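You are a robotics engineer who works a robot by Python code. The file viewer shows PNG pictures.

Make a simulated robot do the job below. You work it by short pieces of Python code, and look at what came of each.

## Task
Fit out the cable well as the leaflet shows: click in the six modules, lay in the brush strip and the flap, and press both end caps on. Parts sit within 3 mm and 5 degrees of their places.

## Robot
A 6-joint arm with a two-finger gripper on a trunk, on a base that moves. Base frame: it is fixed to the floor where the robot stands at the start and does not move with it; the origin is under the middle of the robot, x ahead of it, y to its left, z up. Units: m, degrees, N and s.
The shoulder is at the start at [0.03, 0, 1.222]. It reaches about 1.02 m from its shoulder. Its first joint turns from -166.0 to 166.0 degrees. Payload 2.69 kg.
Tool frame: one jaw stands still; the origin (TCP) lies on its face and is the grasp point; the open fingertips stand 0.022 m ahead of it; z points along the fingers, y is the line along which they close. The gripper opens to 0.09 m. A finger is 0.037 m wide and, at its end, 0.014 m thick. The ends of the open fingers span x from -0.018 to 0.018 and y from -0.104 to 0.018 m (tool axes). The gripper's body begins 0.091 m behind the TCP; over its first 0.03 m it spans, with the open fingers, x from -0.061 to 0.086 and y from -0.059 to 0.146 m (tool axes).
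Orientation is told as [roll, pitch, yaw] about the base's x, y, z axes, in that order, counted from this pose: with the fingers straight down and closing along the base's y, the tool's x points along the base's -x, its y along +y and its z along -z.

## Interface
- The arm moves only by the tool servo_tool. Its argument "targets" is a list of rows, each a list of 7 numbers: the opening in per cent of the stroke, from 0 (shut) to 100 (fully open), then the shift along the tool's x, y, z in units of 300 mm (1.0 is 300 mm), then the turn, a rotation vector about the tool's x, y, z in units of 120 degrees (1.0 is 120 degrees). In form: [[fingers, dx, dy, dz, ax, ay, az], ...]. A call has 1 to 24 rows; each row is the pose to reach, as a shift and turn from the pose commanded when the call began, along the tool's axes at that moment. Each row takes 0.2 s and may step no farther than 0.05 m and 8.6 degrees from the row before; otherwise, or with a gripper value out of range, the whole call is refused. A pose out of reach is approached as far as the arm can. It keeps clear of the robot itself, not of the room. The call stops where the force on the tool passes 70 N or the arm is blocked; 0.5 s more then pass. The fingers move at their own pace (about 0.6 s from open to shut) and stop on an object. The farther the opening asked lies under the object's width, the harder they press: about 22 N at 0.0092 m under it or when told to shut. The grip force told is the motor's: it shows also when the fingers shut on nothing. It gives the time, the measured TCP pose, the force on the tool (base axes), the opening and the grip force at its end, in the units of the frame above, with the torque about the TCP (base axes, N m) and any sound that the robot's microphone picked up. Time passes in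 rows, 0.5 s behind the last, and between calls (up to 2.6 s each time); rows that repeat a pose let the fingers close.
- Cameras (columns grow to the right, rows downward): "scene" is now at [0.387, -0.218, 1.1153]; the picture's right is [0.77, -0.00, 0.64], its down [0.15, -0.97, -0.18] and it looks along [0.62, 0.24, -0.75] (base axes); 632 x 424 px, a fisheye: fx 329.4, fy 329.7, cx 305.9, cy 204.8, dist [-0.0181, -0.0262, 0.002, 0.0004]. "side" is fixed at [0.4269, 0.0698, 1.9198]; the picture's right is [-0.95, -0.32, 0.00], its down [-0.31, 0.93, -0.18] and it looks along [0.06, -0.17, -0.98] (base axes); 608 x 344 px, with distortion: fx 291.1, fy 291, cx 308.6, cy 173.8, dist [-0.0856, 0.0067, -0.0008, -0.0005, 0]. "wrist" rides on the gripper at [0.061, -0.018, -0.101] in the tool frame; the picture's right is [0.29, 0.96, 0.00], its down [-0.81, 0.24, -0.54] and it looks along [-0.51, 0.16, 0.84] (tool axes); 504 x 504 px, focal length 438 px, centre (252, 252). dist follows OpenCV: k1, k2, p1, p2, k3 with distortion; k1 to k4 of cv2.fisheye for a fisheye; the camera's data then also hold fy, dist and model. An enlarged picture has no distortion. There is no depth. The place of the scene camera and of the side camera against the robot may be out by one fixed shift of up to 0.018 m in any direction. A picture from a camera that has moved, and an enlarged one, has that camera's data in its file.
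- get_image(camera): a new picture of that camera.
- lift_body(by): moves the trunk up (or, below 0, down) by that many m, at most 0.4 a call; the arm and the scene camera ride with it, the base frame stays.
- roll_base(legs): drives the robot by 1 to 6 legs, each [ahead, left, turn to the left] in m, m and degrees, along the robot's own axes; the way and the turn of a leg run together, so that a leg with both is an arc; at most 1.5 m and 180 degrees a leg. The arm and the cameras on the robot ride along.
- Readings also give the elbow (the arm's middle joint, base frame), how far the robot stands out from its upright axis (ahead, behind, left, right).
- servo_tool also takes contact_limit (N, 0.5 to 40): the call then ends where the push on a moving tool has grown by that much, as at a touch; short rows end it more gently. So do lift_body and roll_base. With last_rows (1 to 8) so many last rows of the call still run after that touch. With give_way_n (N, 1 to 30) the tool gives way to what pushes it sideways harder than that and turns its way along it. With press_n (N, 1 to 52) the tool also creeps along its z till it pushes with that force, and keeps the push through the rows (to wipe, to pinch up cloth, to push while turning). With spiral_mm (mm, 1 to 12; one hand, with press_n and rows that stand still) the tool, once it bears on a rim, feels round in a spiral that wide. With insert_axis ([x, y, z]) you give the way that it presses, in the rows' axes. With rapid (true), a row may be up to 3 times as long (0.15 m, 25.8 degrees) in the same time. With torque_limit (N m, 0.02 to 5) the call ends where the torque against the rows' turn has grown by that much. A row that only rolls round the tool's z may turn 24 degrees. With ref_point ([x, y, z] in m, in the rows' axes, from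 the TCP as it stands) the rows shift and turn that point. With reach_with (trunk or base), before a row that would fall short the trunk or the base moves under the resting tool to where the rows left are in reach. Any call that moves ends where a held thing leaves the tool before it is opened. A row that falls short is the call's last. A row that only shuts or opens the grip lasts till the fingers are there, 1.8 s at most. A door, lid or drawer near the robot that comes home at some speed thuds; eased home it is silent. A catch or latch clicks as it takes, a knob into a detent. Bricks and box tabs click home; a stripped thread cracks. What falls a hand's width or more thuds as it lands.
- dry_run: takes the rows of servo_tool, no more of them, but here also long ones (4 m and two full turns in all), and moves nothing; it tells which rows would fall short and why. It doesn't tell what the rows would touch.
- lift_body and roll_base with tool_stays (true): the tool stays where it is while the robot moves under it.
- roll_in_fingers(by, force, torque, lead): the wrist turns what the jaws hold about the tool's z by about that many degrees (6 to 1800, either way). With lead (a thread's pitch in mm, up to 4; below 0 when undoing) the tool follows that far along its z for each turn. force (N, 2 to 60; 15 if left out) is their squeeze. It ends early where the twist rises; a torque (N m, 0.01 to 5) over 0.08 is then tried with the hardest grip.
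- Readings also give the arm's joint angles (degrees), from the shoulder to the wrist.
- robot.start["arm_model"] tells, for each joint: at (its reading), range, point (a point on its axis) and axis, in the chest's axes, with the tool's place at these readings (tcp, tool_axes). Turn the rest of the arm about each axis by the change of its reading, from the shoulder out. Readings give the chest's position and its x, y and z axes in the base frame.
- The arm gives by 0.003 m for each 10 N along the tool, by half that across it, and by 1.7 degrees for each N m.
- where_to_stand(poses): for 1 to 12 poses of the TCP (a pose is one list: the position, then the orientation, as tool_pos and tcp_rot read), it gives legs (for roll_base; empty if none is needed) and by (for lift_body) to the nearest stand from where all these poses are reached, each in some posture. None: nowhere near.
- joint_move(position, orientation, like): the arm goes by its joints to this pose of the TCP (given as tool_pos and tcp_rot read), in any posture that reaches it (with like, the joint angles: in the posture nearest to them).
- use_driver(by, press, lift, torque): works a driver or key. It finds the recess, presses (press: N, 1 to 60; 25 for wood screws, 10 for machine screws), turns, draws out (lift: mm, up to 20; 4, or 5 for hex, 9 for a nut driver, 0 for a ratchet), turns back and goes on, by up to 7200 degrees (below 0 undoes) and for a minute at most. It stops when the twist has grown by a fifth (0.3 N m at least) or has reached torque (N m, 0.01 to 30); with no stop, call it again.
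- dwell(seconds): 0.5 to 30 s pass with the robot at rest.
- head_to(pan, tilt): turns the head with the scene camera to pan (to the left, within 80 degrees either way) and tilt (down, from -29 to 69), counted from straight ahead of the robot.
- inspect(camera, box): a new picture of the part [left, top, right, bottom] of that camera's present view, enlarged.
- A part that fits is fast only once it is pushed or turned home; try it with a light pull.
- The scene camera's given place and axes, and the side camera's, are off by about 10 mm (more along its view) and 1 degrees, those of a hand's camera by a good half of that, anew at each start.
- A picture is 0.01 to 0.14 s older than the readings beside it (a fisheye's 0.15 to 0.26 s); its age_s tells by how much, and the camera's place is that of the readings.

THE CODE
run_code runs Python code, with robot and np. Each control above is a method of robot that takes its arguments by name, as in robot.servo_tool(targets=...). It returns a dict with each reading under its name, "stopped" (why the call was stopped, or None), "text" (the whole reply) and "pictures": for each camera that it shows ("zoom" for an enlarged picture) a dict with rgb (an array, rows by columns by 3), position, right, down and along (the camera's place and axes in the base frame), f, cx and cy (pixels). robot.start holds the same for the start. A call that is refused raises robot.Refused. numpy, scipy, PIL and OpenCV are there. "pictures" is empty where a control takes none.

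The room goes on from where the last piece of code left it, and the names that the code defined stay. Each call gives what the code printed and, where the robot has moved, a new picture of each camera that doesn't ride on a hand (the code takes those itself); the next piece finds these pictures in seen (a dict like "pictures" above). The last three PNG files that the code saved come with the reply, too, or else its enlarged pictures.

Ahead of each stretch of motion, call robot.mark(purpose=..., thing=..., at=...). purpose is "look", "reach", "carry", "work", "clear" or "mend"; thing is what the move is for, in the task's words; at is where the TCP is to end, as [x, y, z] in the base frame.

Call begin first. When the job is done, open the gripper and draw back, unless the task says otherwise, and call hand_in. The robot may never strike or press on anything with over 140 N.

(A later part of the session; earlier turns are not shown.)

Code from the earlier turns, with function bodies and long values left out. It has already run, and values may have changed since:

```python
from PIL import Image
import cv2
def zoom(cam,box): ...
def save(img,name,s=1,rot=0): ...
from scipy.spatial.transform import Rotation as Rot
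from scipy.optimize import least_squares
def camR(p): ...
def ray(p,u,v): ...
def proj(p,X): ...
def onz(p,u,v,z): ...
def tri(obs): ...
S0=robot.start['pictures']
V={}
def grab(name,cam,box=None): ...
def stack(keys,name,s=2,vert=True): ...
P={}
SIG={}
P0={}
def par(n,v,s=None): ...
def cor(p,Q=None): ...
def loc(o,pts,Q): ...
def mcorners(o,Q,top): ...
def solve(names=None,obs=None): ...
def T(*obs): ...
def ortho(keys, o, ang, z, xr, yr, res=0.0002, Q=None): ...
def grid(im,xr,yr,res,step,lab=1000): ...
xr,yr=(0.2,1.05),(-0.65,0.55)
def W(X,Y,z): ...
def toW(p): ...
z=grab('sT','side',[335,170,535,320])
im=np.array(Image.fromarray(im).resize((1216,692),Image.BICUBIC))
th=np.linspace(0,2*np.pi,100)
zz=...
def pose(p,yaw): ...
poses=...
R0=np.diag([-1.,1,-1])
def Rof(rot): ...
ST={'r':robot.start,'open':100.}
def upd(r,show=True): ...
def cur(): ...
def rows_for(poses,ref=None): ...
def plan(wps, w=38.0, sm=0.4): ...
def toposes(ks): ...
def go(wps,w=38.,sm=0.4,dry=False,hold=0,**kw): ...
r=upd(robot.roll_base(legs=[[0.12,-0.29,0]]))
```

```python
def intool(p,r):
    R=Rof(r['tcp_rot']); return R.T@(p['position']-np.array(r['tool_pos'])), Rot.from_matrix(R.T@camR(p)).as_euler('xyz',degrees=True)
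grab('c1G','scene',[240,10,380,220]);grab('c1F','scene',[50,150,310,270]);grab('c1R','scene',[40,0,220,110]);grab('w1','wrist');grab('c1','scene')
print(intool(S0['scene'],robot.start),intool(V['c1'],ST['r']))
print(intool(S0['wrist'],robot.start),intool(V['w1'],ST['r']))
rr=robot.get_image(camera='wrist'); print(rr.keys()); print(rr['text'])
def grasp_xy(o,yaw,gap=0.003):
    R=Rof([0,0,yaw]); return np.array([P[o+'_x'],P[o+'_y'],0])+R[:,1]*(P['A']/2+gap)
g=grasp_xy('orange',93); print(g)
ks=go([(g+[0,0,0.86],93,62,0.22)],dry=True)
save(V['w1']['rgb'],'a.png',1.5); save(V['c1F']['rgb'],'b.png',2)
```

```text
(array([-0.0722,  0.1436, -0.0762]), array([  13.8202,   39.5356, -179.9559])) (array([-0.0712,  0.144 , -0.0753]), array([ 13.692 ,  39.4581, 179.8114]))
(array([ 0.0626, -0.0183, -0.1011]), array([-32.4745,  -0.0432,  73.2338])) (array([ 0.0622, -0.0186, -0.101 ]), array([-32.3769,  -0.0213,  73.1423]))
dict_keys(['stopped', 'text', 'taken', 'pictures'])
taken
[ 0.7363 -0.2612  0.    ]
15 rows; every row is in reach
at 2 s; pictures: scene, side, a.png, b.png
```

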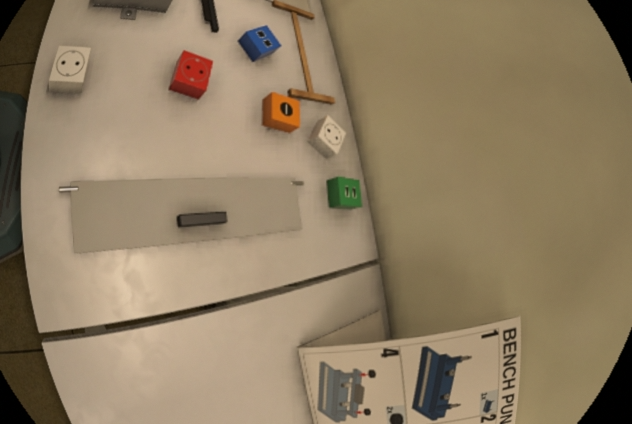

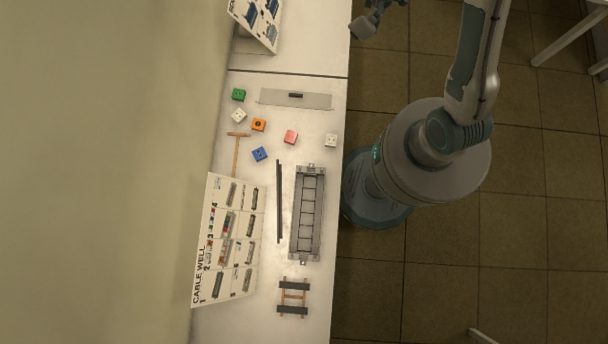

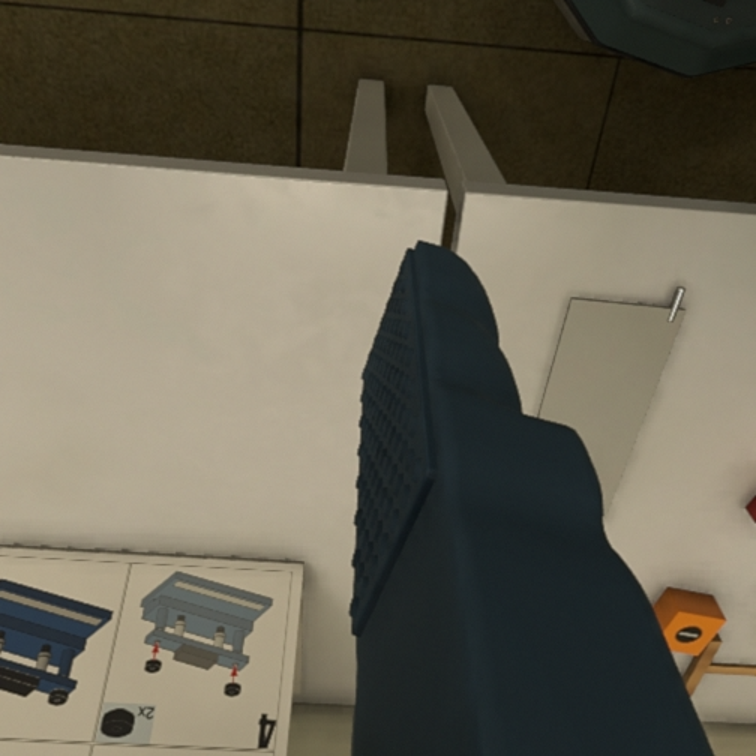

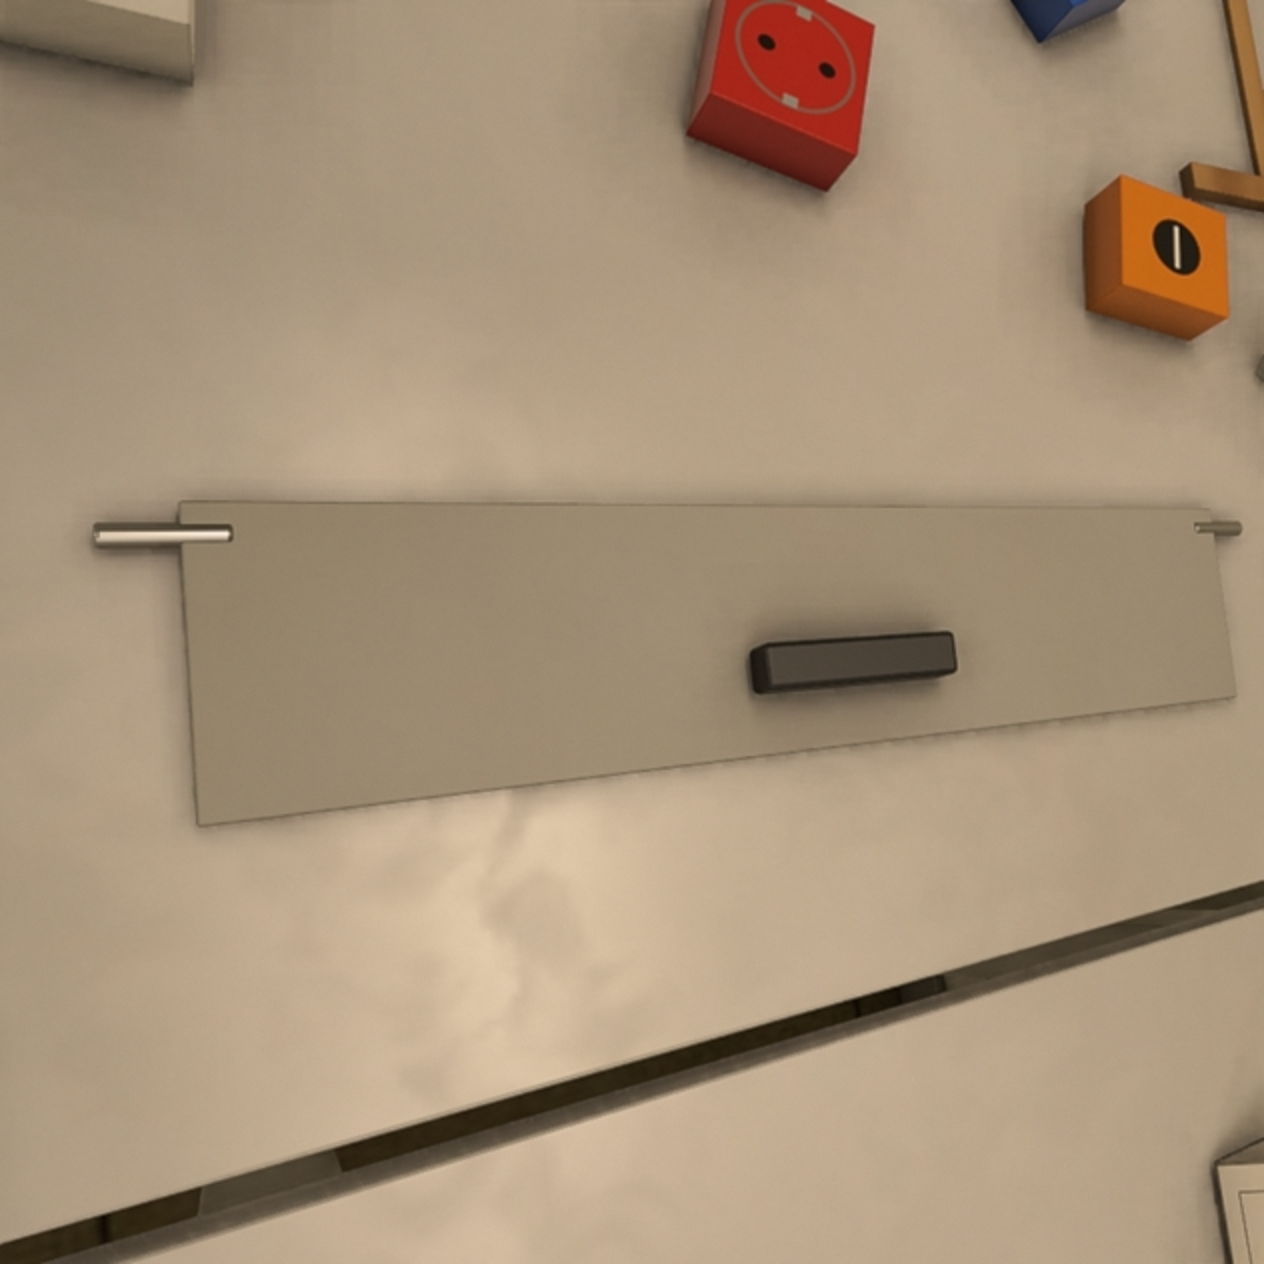

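```python
def rel(a,b): return camR(a).T@(b['position']-a['position']), Rot.from_matrix(camR(a).T@camR(b)).as_euler('xyz',degrees=True)
print(rel(S0['wrist'],S0['scene']),rel(V['w1'],V['c1']))
HE=[(S0['wrist'],robot.start),(V['w1'],ST['r'])]
robot.mark(purpose='reach',thing='orange module',at=[0.736,-0.261,0.785])
r=go([(g+[0,0,0.85],93,62,0.22)])
print(r['pictures'].keys())
grab('w2','wrist');grab('c2','scene');HE.append((V['w2'],r))
print(rel(V['w2'],V['c2']),intool(V['w2'],r))
save(V['w2']['rgb'],'a.png',2)
z=zoom('side',[200,70,330,170]);save(z['rgb'],'b.png',2)
```

```text
(array([0.1162, 0.1349, 0.1153]), array([  4.8327,   8.0757, 103.0476])) (array([0.117 , 0.134 , 0.1152]), array([  4.7846,   8.0813, 102.9399]))
t 6.8 pos [0.7342, -0.2608, 0.8497] rot [0.2, 0.0, 93.3] F [0.5, -1.3, 0.1] T [0.0, 0.0, -0.02] w 0.0622 0.0 stop None j [-2.3, 58.5, 0.0, 92.8, 0.0, 28.7, -90.7]
  >> ["joints allow a turn about the tool's z of: [260.0, -80.0]"]
dict_keys([])
(array([0.1164, 0.1338, 0.1145]), array([  4.7783,   8.0703, 103.033 ])) (array([ 0.0596, -0.0192, -0.1006]), array([-32.4347,  -0.0661,  73.1912]))
at 7 s; pictures: scene, side, a.png, b.png
```

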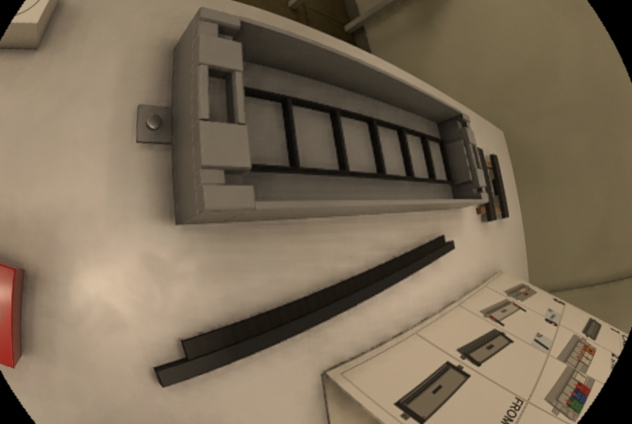

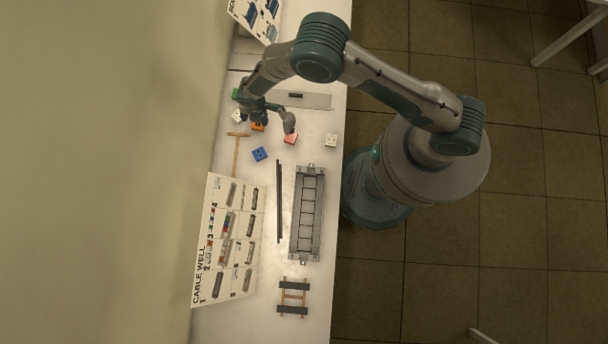

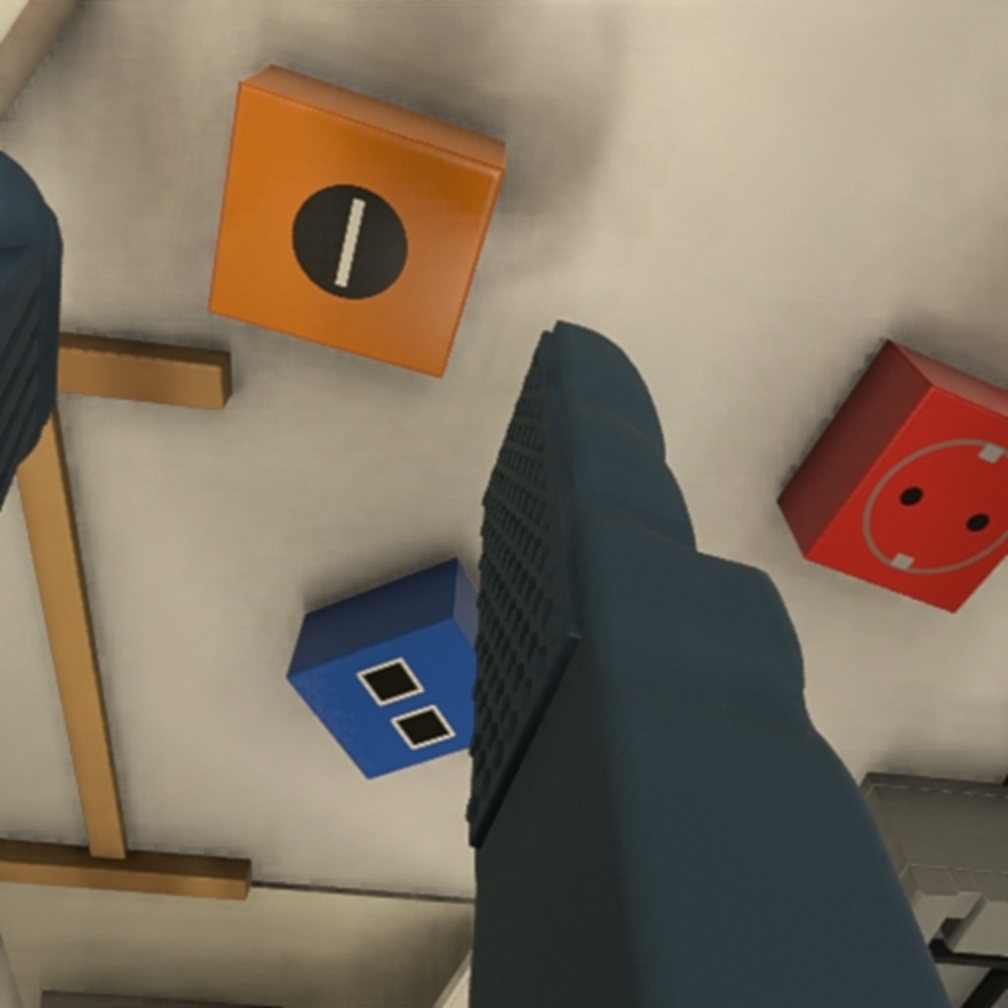

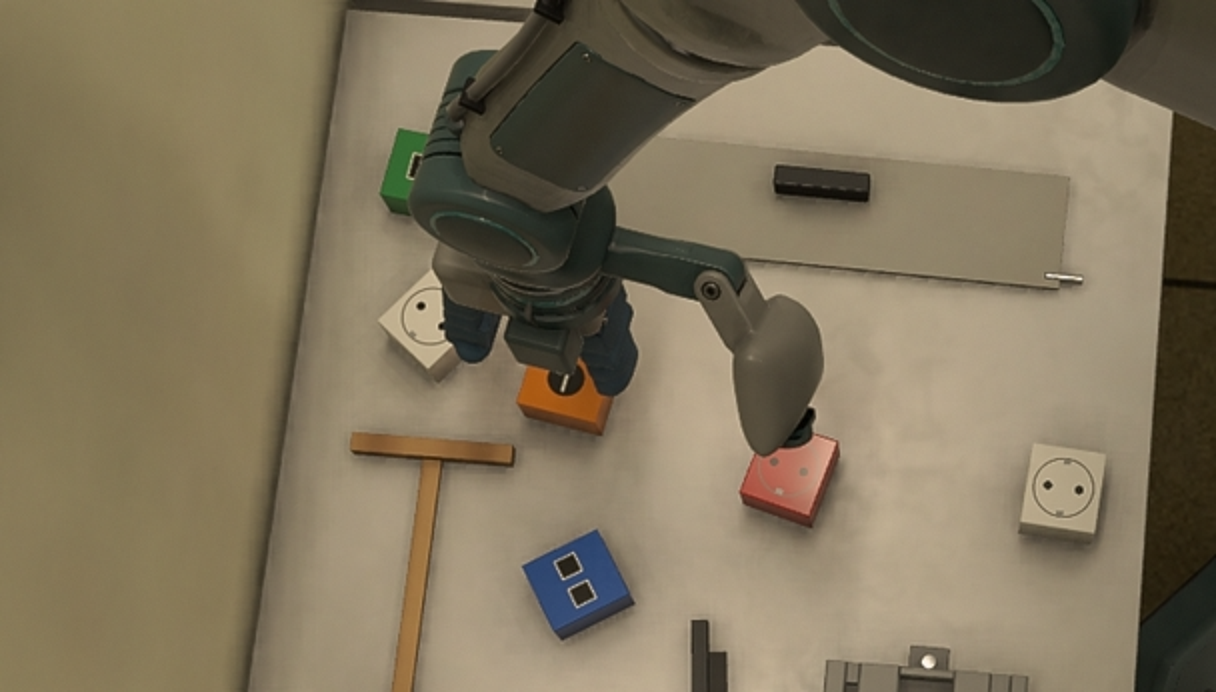

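```python
grab('c2A','scene',[130,0,350,230]);grab('c2B','scene',[330,70,520,240]);grab('c2S','scene',[140,270,320,400]);grab('c2S2','scene',[370,200,490,310])
grab('w2O','wrist',[80,10,280,210]);grab('w2B','wrist',[120,260,260,400]);grab('w2R','wrist',[370,160,504,320]);grab('w2A','wrist',[404,380,504,504])
print(V['w2']['position'],V['w2O']['position'],V['w2B']['position'],V['c2']['position'],V['c2A']['position'])
save(V['c2A']['rgb'],'a.png',2);save(V['c2B']['rgb'],'b.png',2)
xr,yr=(-0.07,0.07),(-0.21,0.21)
im=ortho(['sA','sM','sB'],(P['well_x'],P['well_y']),P['well_a'],P['zt']+0.043,xr,yr,0.00025)
im2=ortho(['sA','sM','sB'],(P['well_x'],P['well_y']),P['well_a'],P['zt']+0.010,xr,yr,0.00025)
save(np.concatenate([grid(im,xr,yr,0.00025,0.01),grid(im2,xr,yr,0.00025,0.01)]),'c.png')
```

```text
[ 0.7572 -0.3192  0.9502] [ 0.7572 -0.3192  0.9502] [ 0.7572 -0.3192  0.9502] [ 0.5879 -0.1955  0.9258] [ 0.5879 -0.1955  0.9258]
at 7 s; pictures: a.png, b.png, c.png
```

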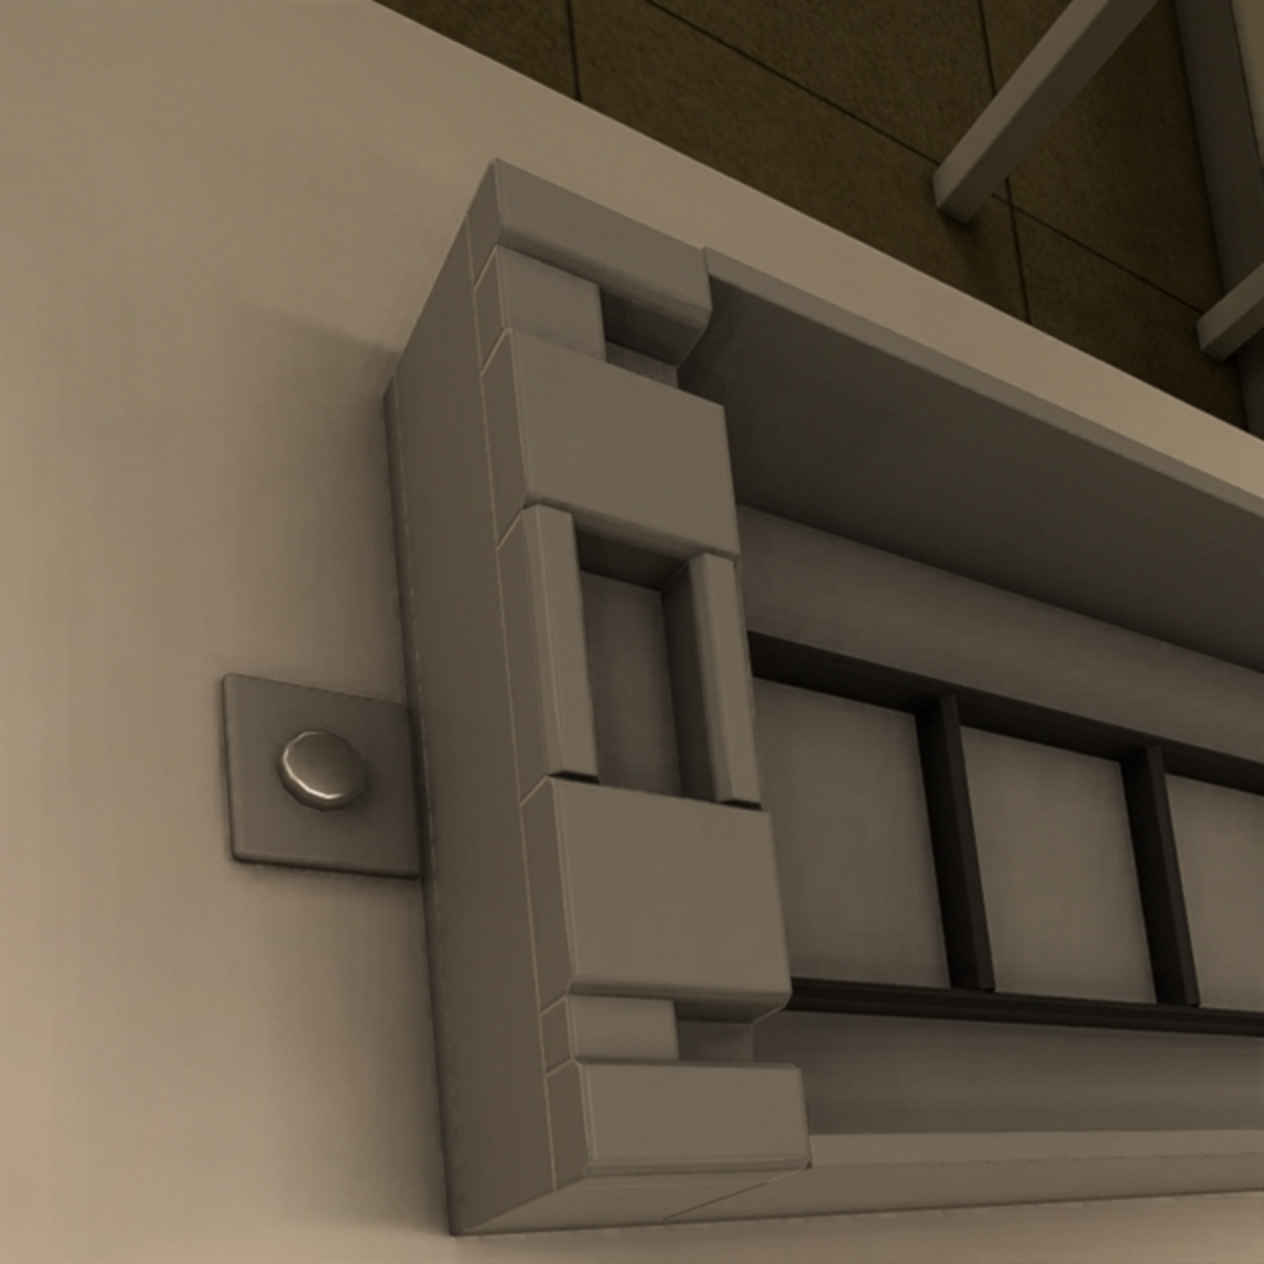

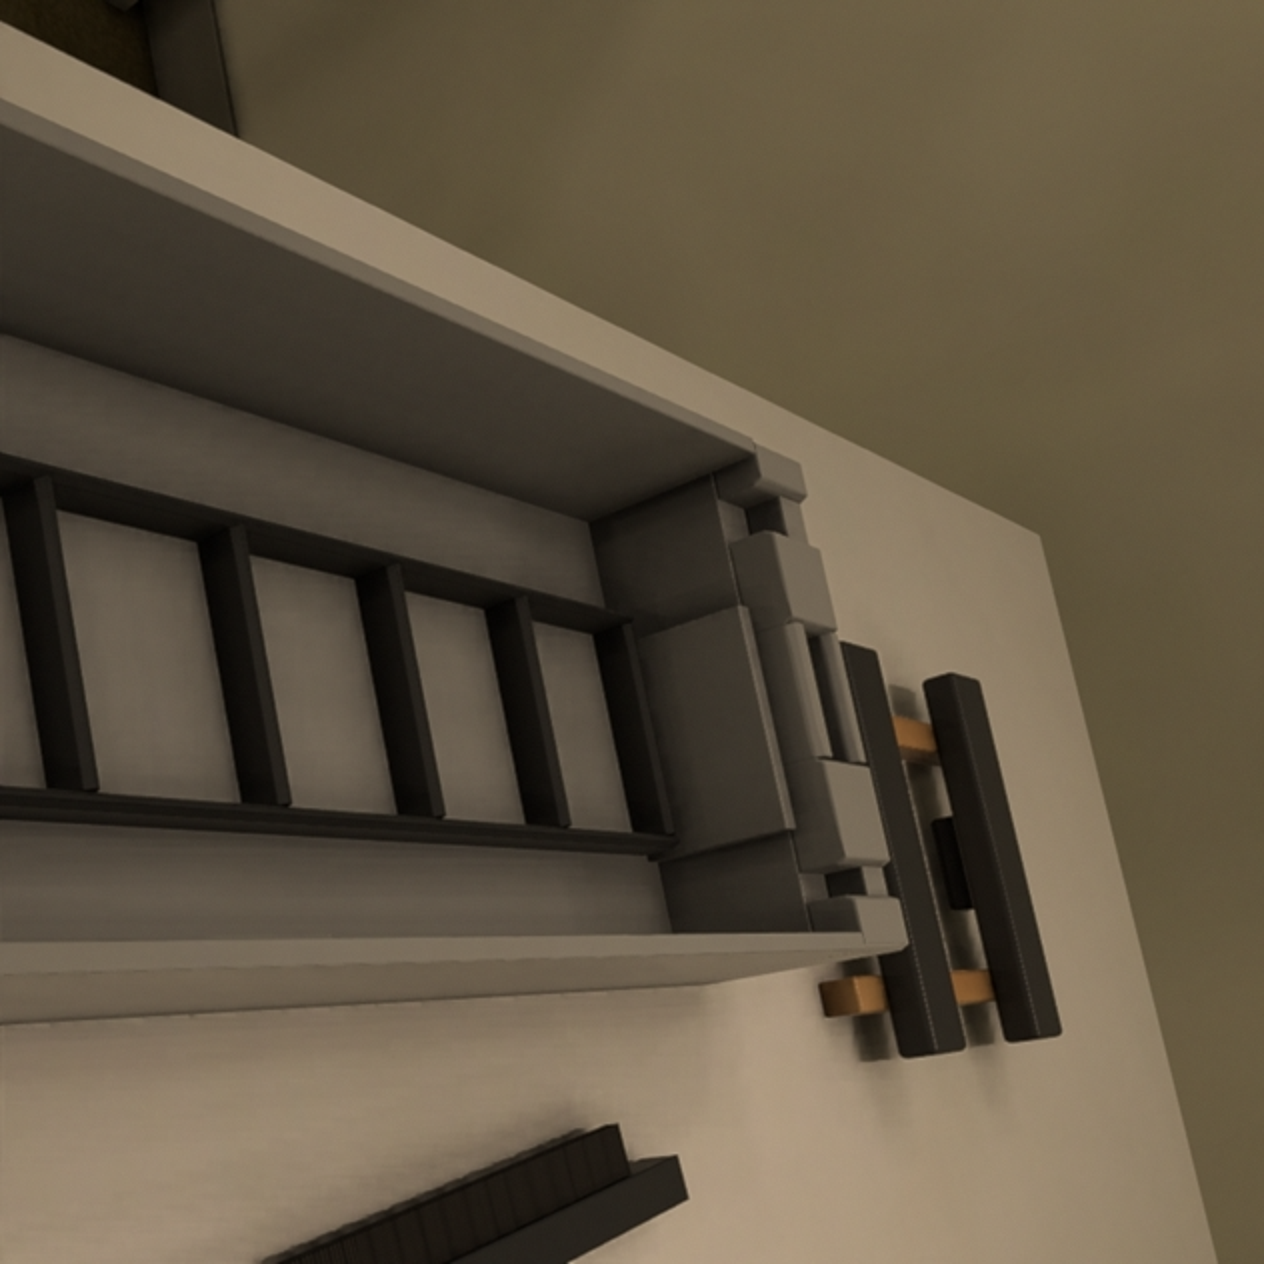

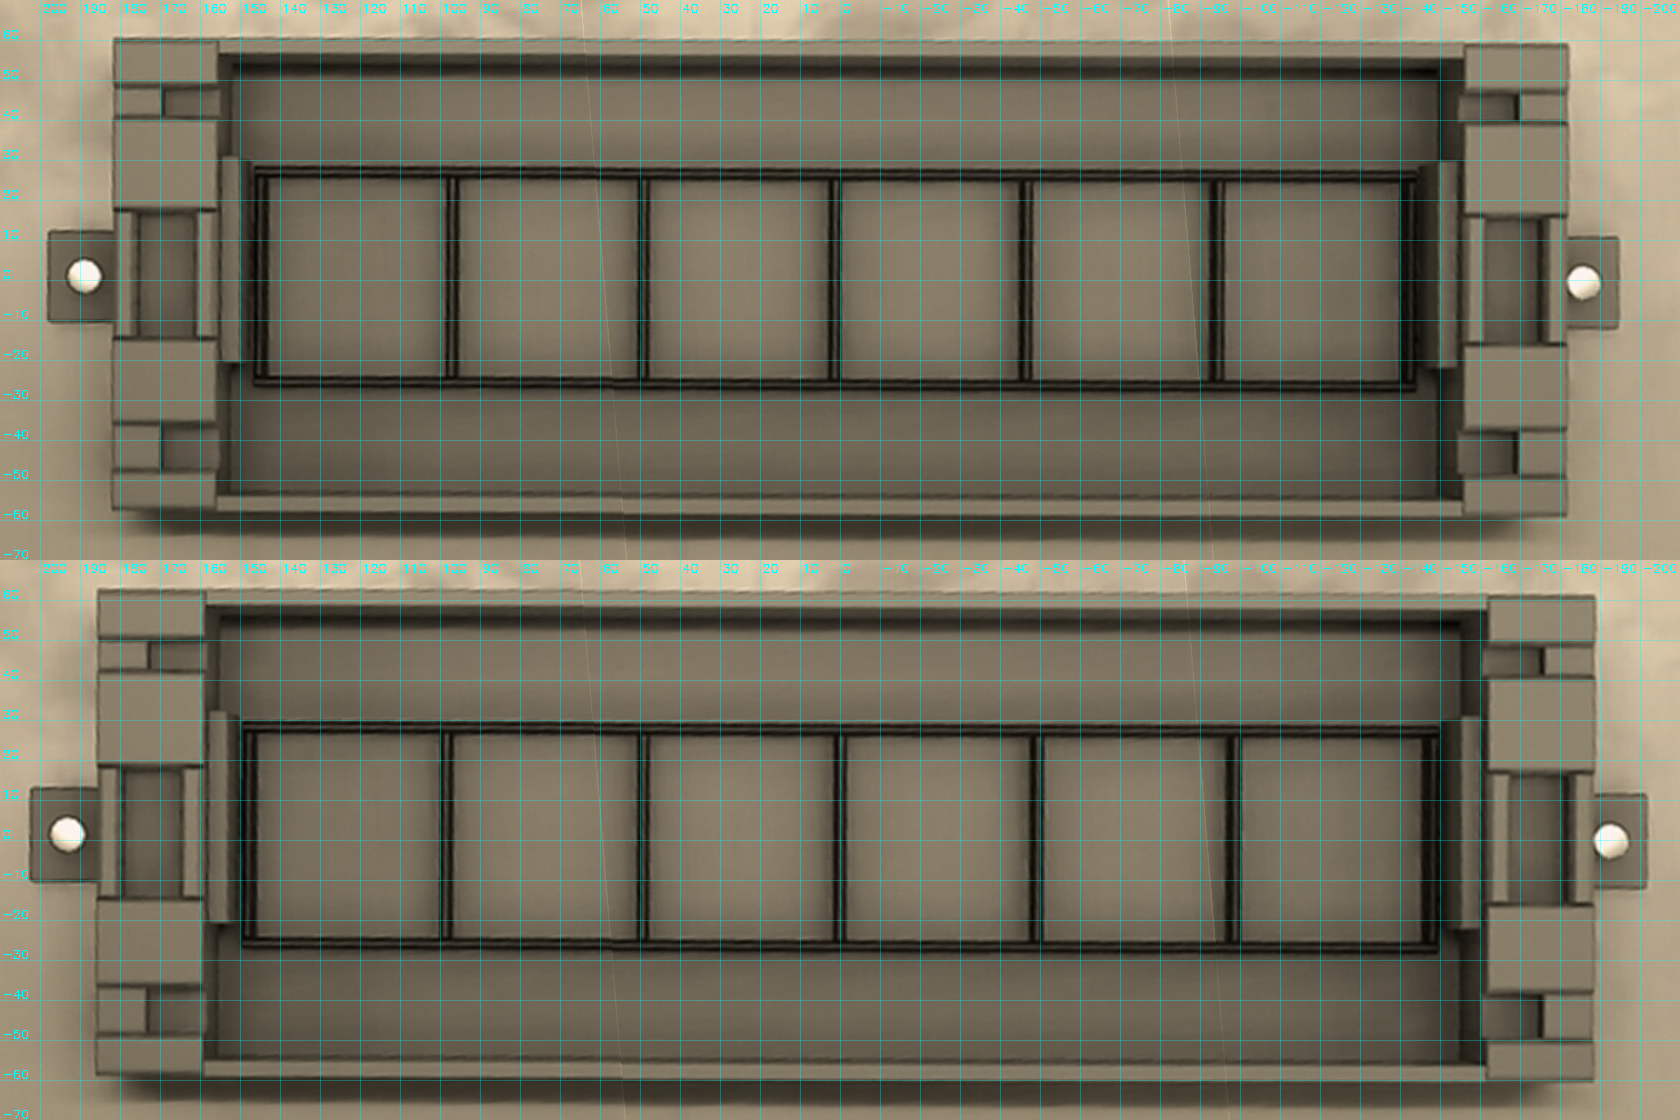

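```python
from scipy.ndimage import map_coordinates, gaussian_filter1d
for n,v in dict(Ww=.059,Lw=.182,Li=.156,Hw=.043,tw=.004,zf=.004,pitch=.049,rt=.0015,Rx=.027,Hr=.012,ch=.001).items(): par(n,v,0.002 if n!='ch' else 0.0003)
P['well_a']=np.radians(13.07); P['well_x']+=0.0006
MODS=['orange','white1','white2','red','blue','green']
def station(k):
    c=V[k]['cam']
    if c=='side': return None
    import re
    return re.match(r'[a-z]\d+',k).group(0)
def addst(k):
    s=station(k)
    if s and s+'_tx' not in P:
        for a in 'xyz': par(s+'_t'+a,0,0.0006); par(s+'_r'+a,0,np.radians(0.08))
for a in ('x','y'): par('odo_'+a,0,0.003)
par('odo_r',0,np.radians(0.3))
def cv_(k,Q=None):
    Q=Q or P; p=V[k]; c=p['cam']; s=station(k)
    if '_R' not in p:
        u_,_,v_=np.linalg.svd(camR(p)); p['_R']=u_@v_
    R=p['_R']; t=np.array([Q[c+'_t'+a] for a in 'xyz']); r=np.array([Q[c+'_r'+a] for a in 'xyz'])
    if s and s+'_tx' in Q: t=t+[Q[s+'_t'+a] for a in 'xyz']; r=r+[Q[s+'_r'+a] for a in 'xyz']
    pos=p['position']+R@t; R=R@cv2.Rodrigues(r)[0]
    if s in ('c0','w0'):
        Z=cv2.Rodrigues(np.array([0,0,Q['odo_r']]))[0]; pos=Z@pos+[Q['odo_x'],Q['odo_y'],0]; R=Z@R
    q=dict(p); q['position']=pos; q['right'],q['down'],q['along']=R.T; return q
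def boxedges(lo,hi):
    E=[]
    for ax in range(3):
        b,c=[i for i in range(3) if i!=ax]
        for sb in (0,1):
            for sc in (0,1):
                p=np.zeros(3);p[b]=(lo,hi)[sb][b];p[c]=(lo,hi)[sc][c];q=p.copy();p[ax]=lo[ax];q[ax]=hi[ax];E.append((p,q))
    return np.array(E)
def modlocal(Q): return boxedges((-Q['A']/2,-Q['B']/2,0),(Q['A']/2,Q['B']/2,Q['H']))
def welllocal(Q):
    Ww,Lw,Li,Hw,tw,zf,pt,rt,Rx,Hr,ch=[Q[n] for n in 'Ww Lw Li Hw tw zf pitch rt Rx Hr ch'.split()]
    E=[]
    for s in (1,-1):
        E+=[((s*Ww,-Li,Hw),(s*Ww,Li,Hw)),((s*(Ww-tw),-Li,Hw),(s*(Ww-tw),Li,Hw)),((s*Ww,-Lw,0),(s*Ww,Lw,0)),((-Ww,s*Lw,0),(-.014,s*Lw,0)),((.014,s*Lw,0),(Ww,s*Lw,0))]
        for a,b in ((.017,.038),(-.035,-.017),(.049,.058),(-.058,-.050)): E+=[((a,s*Lw,Hw),(b,s*Lw,Hw)),((a,s*Li,Hw),(b,s*Li,Hw))]
        E+=[((Ww,s*Lw,0),(Ww,s*Lw,Hw)),((-Ww,s*Lw,0),(-Ww,s*Lw,Hw))]
    cs=[(-rt,zf),(-rt,Hr-ch),(-rt+ch,Hr),(rt-ch,Hr),(rt,Hr-ch),(rt,zf)]
    for k in range(-3,4): E+=[((-.022,k*pt+d,z),(.022,k*pt+d,z)) for d,z in cs]
    for s in (1,-1):
        for k in range(-3,3): E+=[((s*Rx+d,k*pt+.005,z),(s*Rx+d,k*pt+.044,z)) for d,z in cs]
    return np.array(E,float)
NW=30
OBJ={}  # name -> fn(Q) world edges ; boxes
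def place(o,E,Q):
    X=loc(o,E.reshape(-1,3),Q); X[:,2]+=Q.get(o+'_z',0); return X.reshape(E.shape)
def edges(o,Q): return place(o,LOCAL[o](Q),Q)
LOCAL={o:modlocal for o in MODS}; LOCAL['well']=welllocal
def boxes(o,Q):
    if o in BOX: return BOX[o](Q)
    return [((-Q['A']/2,-Q['B']/2,0),(Q['A']/2,Q['B']/2,Q['H']))]
BOX={'well':lambda Q:[((Q['Ww']-Q['tw'],-Q['Lw'],0),(Q['Ww'],Q['Lw'],Q['Hw'])),((-Q['Ww'],-Q['Lw'],0),(-Q['Ww']+Q['tw'],Q['Lw'],Q['Hw'])),((-Q['Ww'],Q['Li'],0),(Q['Ww'],Q['Lw'],Q['Hw'])),((-Q['Ww'],-Q['Lw'],0),(Q['Ww'],-Q['Li'],Q['Hw'])),((-.022,.15,0),(.031,.157,.036)),((-.022,-.157,0),(.031,-.15,.036))]+[((s*.027-.001,-.148,0),(s*.027+.001,.148,Q['Hr']-.001)) for s in (1,-1)]+[((-.027,k*.049-.001,0),(.027,k*.049+.001,Q['Hr']-.001)) for k in range(-3,4)]}
def tolocal(o,X,Q):
    t=Q[o+'_a'];c,s=np.cos(t),np.sin(t);d=np.atleast_2d(X)-[Q[o+'_x'],Q[o+'_y'],Q['zt']+Q.get(o+'_z',0)]
    return np.stack([c*d[:,0]+s*d[:,1],-s*d[:,0]+c*d[:,1],d[:,2]],1)
def hidden(X,cpos,objs,own,Q):
    h=np.zeros(len(X),bool)
    for o in objs:
        a=tolocal(o,X,Q); d=tolocal(o,cpos,Q)-a; d[np.abs(d)<1e-9]=1e-9
        m=0.0002 if o==own else -0.002
        for lo,hi in boxes(o,Q):
            t1=(np.array(lo)+m-a)/d;t2=(np.array(hi)-m-a)/d
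            tn=np.minimum(t1,t2).max(1);tf=np.maximum(t1,t2).min(1); h|=(tn<tf)&(tf>0)&(tn<1)
    return h
def fmask(p):
    if '_m' not in p:
        im=cv2.GaussianBlur(p['rgb'].astype(np.float32),(0,0),1.5); r,g,b=im[...,0],im[...,1],im[...,2]
        m=((g>r+3)&(b>r+4)&(b<g*1.45)&(b>g*0.85)).astype(np.uint8); m=cv2.morphologyEx(m,cv2.MORPH_OPEN,np.ones((5,5),np.uint8))
        p['_m']=cv2.dilate(m,np.ones((11,11),np.uint8))>0
    return p['_m']
def match(k,objs,rng,occ=None,step=8,thr=2.0,only=None):
    p=cv_(k); im=cv2.GaussianBlur(V[k]['rgb'].astype(np.float32),(0,0),0.8); h,w=im.shape[:2]; M=fmask(V[k]); out=[]
    for o in objs:
        E=edges(o,P); use=list(range(len(E))); pol={}
        if o=='well':
            use=list(range(NW))
            for b in range(NW,len(E),6):
                mid=E[b:b+6].mean(1); d=E[b,1]-E[b,0]; d/=np.linalg.norm(d); v=mid-p['position']; v-=np.outer(v@d,d); n=np.cross(d,v.mean(0)); n/=np.linalg.norm(n)
                s=(v@n)/(v@v.mean(0)); i,j=np.argmin(s),np.argmax(s); use+=[b+i,b+j]; pol[b+i]=-n; pol[b+j]=n
        if only is not None: use=[i for i in use if only(o,i)]
        I=[];Tt=[]
        for i in use:
            if ((E[i]-p['position'])@p['along']).max()<0.02: continue
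            L=np.linalg.norm(E[i,1]-E[i,0]); dist=np.linalg.norm(E[i].mean(0)-p['position']); n=int(np.clip(L/dist*p['f']/step,3,40))
            I+=[i]*n; Tt+=list(np.linspace(0.1,0.9,n))
        if not I: continue
        I=np.array(I);Tt=np.array(Tt); D=E[I,1]-E[I,0]; X=E[I,0]+Tt[:,None]*D
        ok=((X-p['position'])@p['along']>0.02)&~hidden(X,p['position'],occ or objs,o,P)
        uv=proj(p,X); d=proj(p,X+1e-3*D)-uv; d/=np.linalg.norm(d,axis=1)[:,None]+1e-12; N=np.stack([-d[:,1],d[:,0]],1)
        ok&=(uv>4).all(1)&(uv[:,0]<w-4)&(uv[:,1]<h-4)
        S=np.arange(-rng-1,rng+1.01,0.5)
        for j in np.where(ok)[0]:
            if M[int(uv[j,1]),int(uv[j,0])]: continue
            pts=uv[j]-0.5+S[:,None,None]*N[j]+np.array([-2,0,2])[None,:,None]*d[j]
            pr=np.stack([map_coordinates(im[...,c],[pts[...,1],pts[...,0]],order=1,mode='nearest').mean(1) for c in range(3)],1)
            gq=np.gradient(pr,0.5,axis=0)
            if I[j] in pol:
                sg=np.sign((proj(p,X[j]+1e-4*pol[I[j]])[0]-uv[j])@N[j]); gm=sg*gq.mean(1)
            else: gm=np.linalg.norm(gq,axis=1)/1.73
            sc=gm*np.exp(-0.5*(S/(rng*1.0))**2); a=int(np.argmax(sc[2:-2]))+2
            if gm[a]<thr or gm[a]<gm[a-1] or gm[a]<gm[a+1]: continue
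            den=gm[a-1]-2*gm[a]+gm[a+1]; s=S[a]+(0.25*(gm[a-1]-gm[a+1])/den if den<0 else 0)
            out.append((o,I[j],Tt[j],uv[j]+s*N[j],N[j]))
    res={}
    for o in objs:
        L=[x for x in out if x[0]==o]
        if L: res[o]=tuple(np.array([x[i] for x in L]) for i in (1,2,3,4))
    return res
def eres(k,m,Q,EC):
    p=cv_(k,Q); r=[]
    for o,(I,Tt,uv,N) in m.items():
        if o not in EC: EC[o]=edges(o,Q)
        E=EC[o]; X=E[I,0]+Tt[:,None]*(E[I,1]-E[I,0]); e=((proj(p,X)-uv)*N).sum(1)
        r.append(e/np.sqrt(0.7**2+(0.00025*p['f']/np.linalg.norm(X-p['position'],axis=1))**2))
    return np.concatenate(r) if r else np.zeros(0)
def esolve(Mt,names,verbose=True,wt=0.5):
    def res(x):
        Q=dict(P);Q.update(zip(names,x));EC={}
        e=np.concatenate([eres(k,m,Q,EC) for k,m in Mt.items()])
        e=np.sign(e)*np.sqrt(np.log1p(e*e))*wt
        return np.concatenate([e,[(Q[n]-P0[n])/SIG[n] for n in names if n in SIG]])
    x0=np.array([P[n] for n in names]); s=least_squares(lambda d:res(x0+d*1e-3),np.zeros(len(x0)),diff_step=None,method='lm',max_nfev=8*len(x0))
    P.update(zip(names,x0+s.x*1e-3))
    if verbose: print({k:(len(e),round(float(np.median(np.abs(e))),2)) for k,m in Mt.items() for e in [eres(k,m,P,{})] if len(e)})
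    return dict(zip(names,1e-3*np.sqrt(np.abs(np.diag(np.linalg.pinv(s.jac.T@s.jac))))))
def overlay(k,objs,m=None,s=2,occ=None):
    p=cv_(k); im=np.array(Image.fromarray(V[k]['rgb']).resize((V[k]['rgb'].shape[1]*s,V[k]['rgb'].shape[0]*s),Image.BICUBIC))
    for o in objs:
        E=edges(o,P)
        if o=='well': E=np.concatenate([E[:NW],E[NW::6],E[NW+5::6],E[NW+2::6]])
        X=(E[:,None,0]+np.linspace(0,1,40)[None,:,None]*(E[:,None,1]-E[:,None,0])).reshape(-1,3)
        X=X[((X-p['position'])@p['along']>0.02)&~hidden(X,p['position'],occ or objs,o,P)]
        if len(X):
            for u in proj(p,X)*s:
                if abs(u).max()<5000: cv2.circle(im,(int(u[0]),int(u[1])),1,(0,255,255),-1)
    for o,x in (m or {}).items():
        for u in x[2]*s: cv2.circle(im,(int(u[0]),int(u[1])),1,(255,0,255),-1)
    return im
def show(names,sd=None):
    print(' | '.join(f"{n} {P[n]*k:.2f}"+(f"±{sd[n]*k:.2f}" if sd and n in sd else '') for n in names for k in [57.296 if n.endswith('_a') or '_r' in n else 1000]))
ALL=MODS+['well']
for k in V: addst(k)
save(overlay('w2',ALL),'a.png');save(overlay('c2A',ALL),'b.png');save(overlay('c1G',ALL),'c.png')
```

```text
at 7 s; pictures: a.png, b.png, c.png
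```

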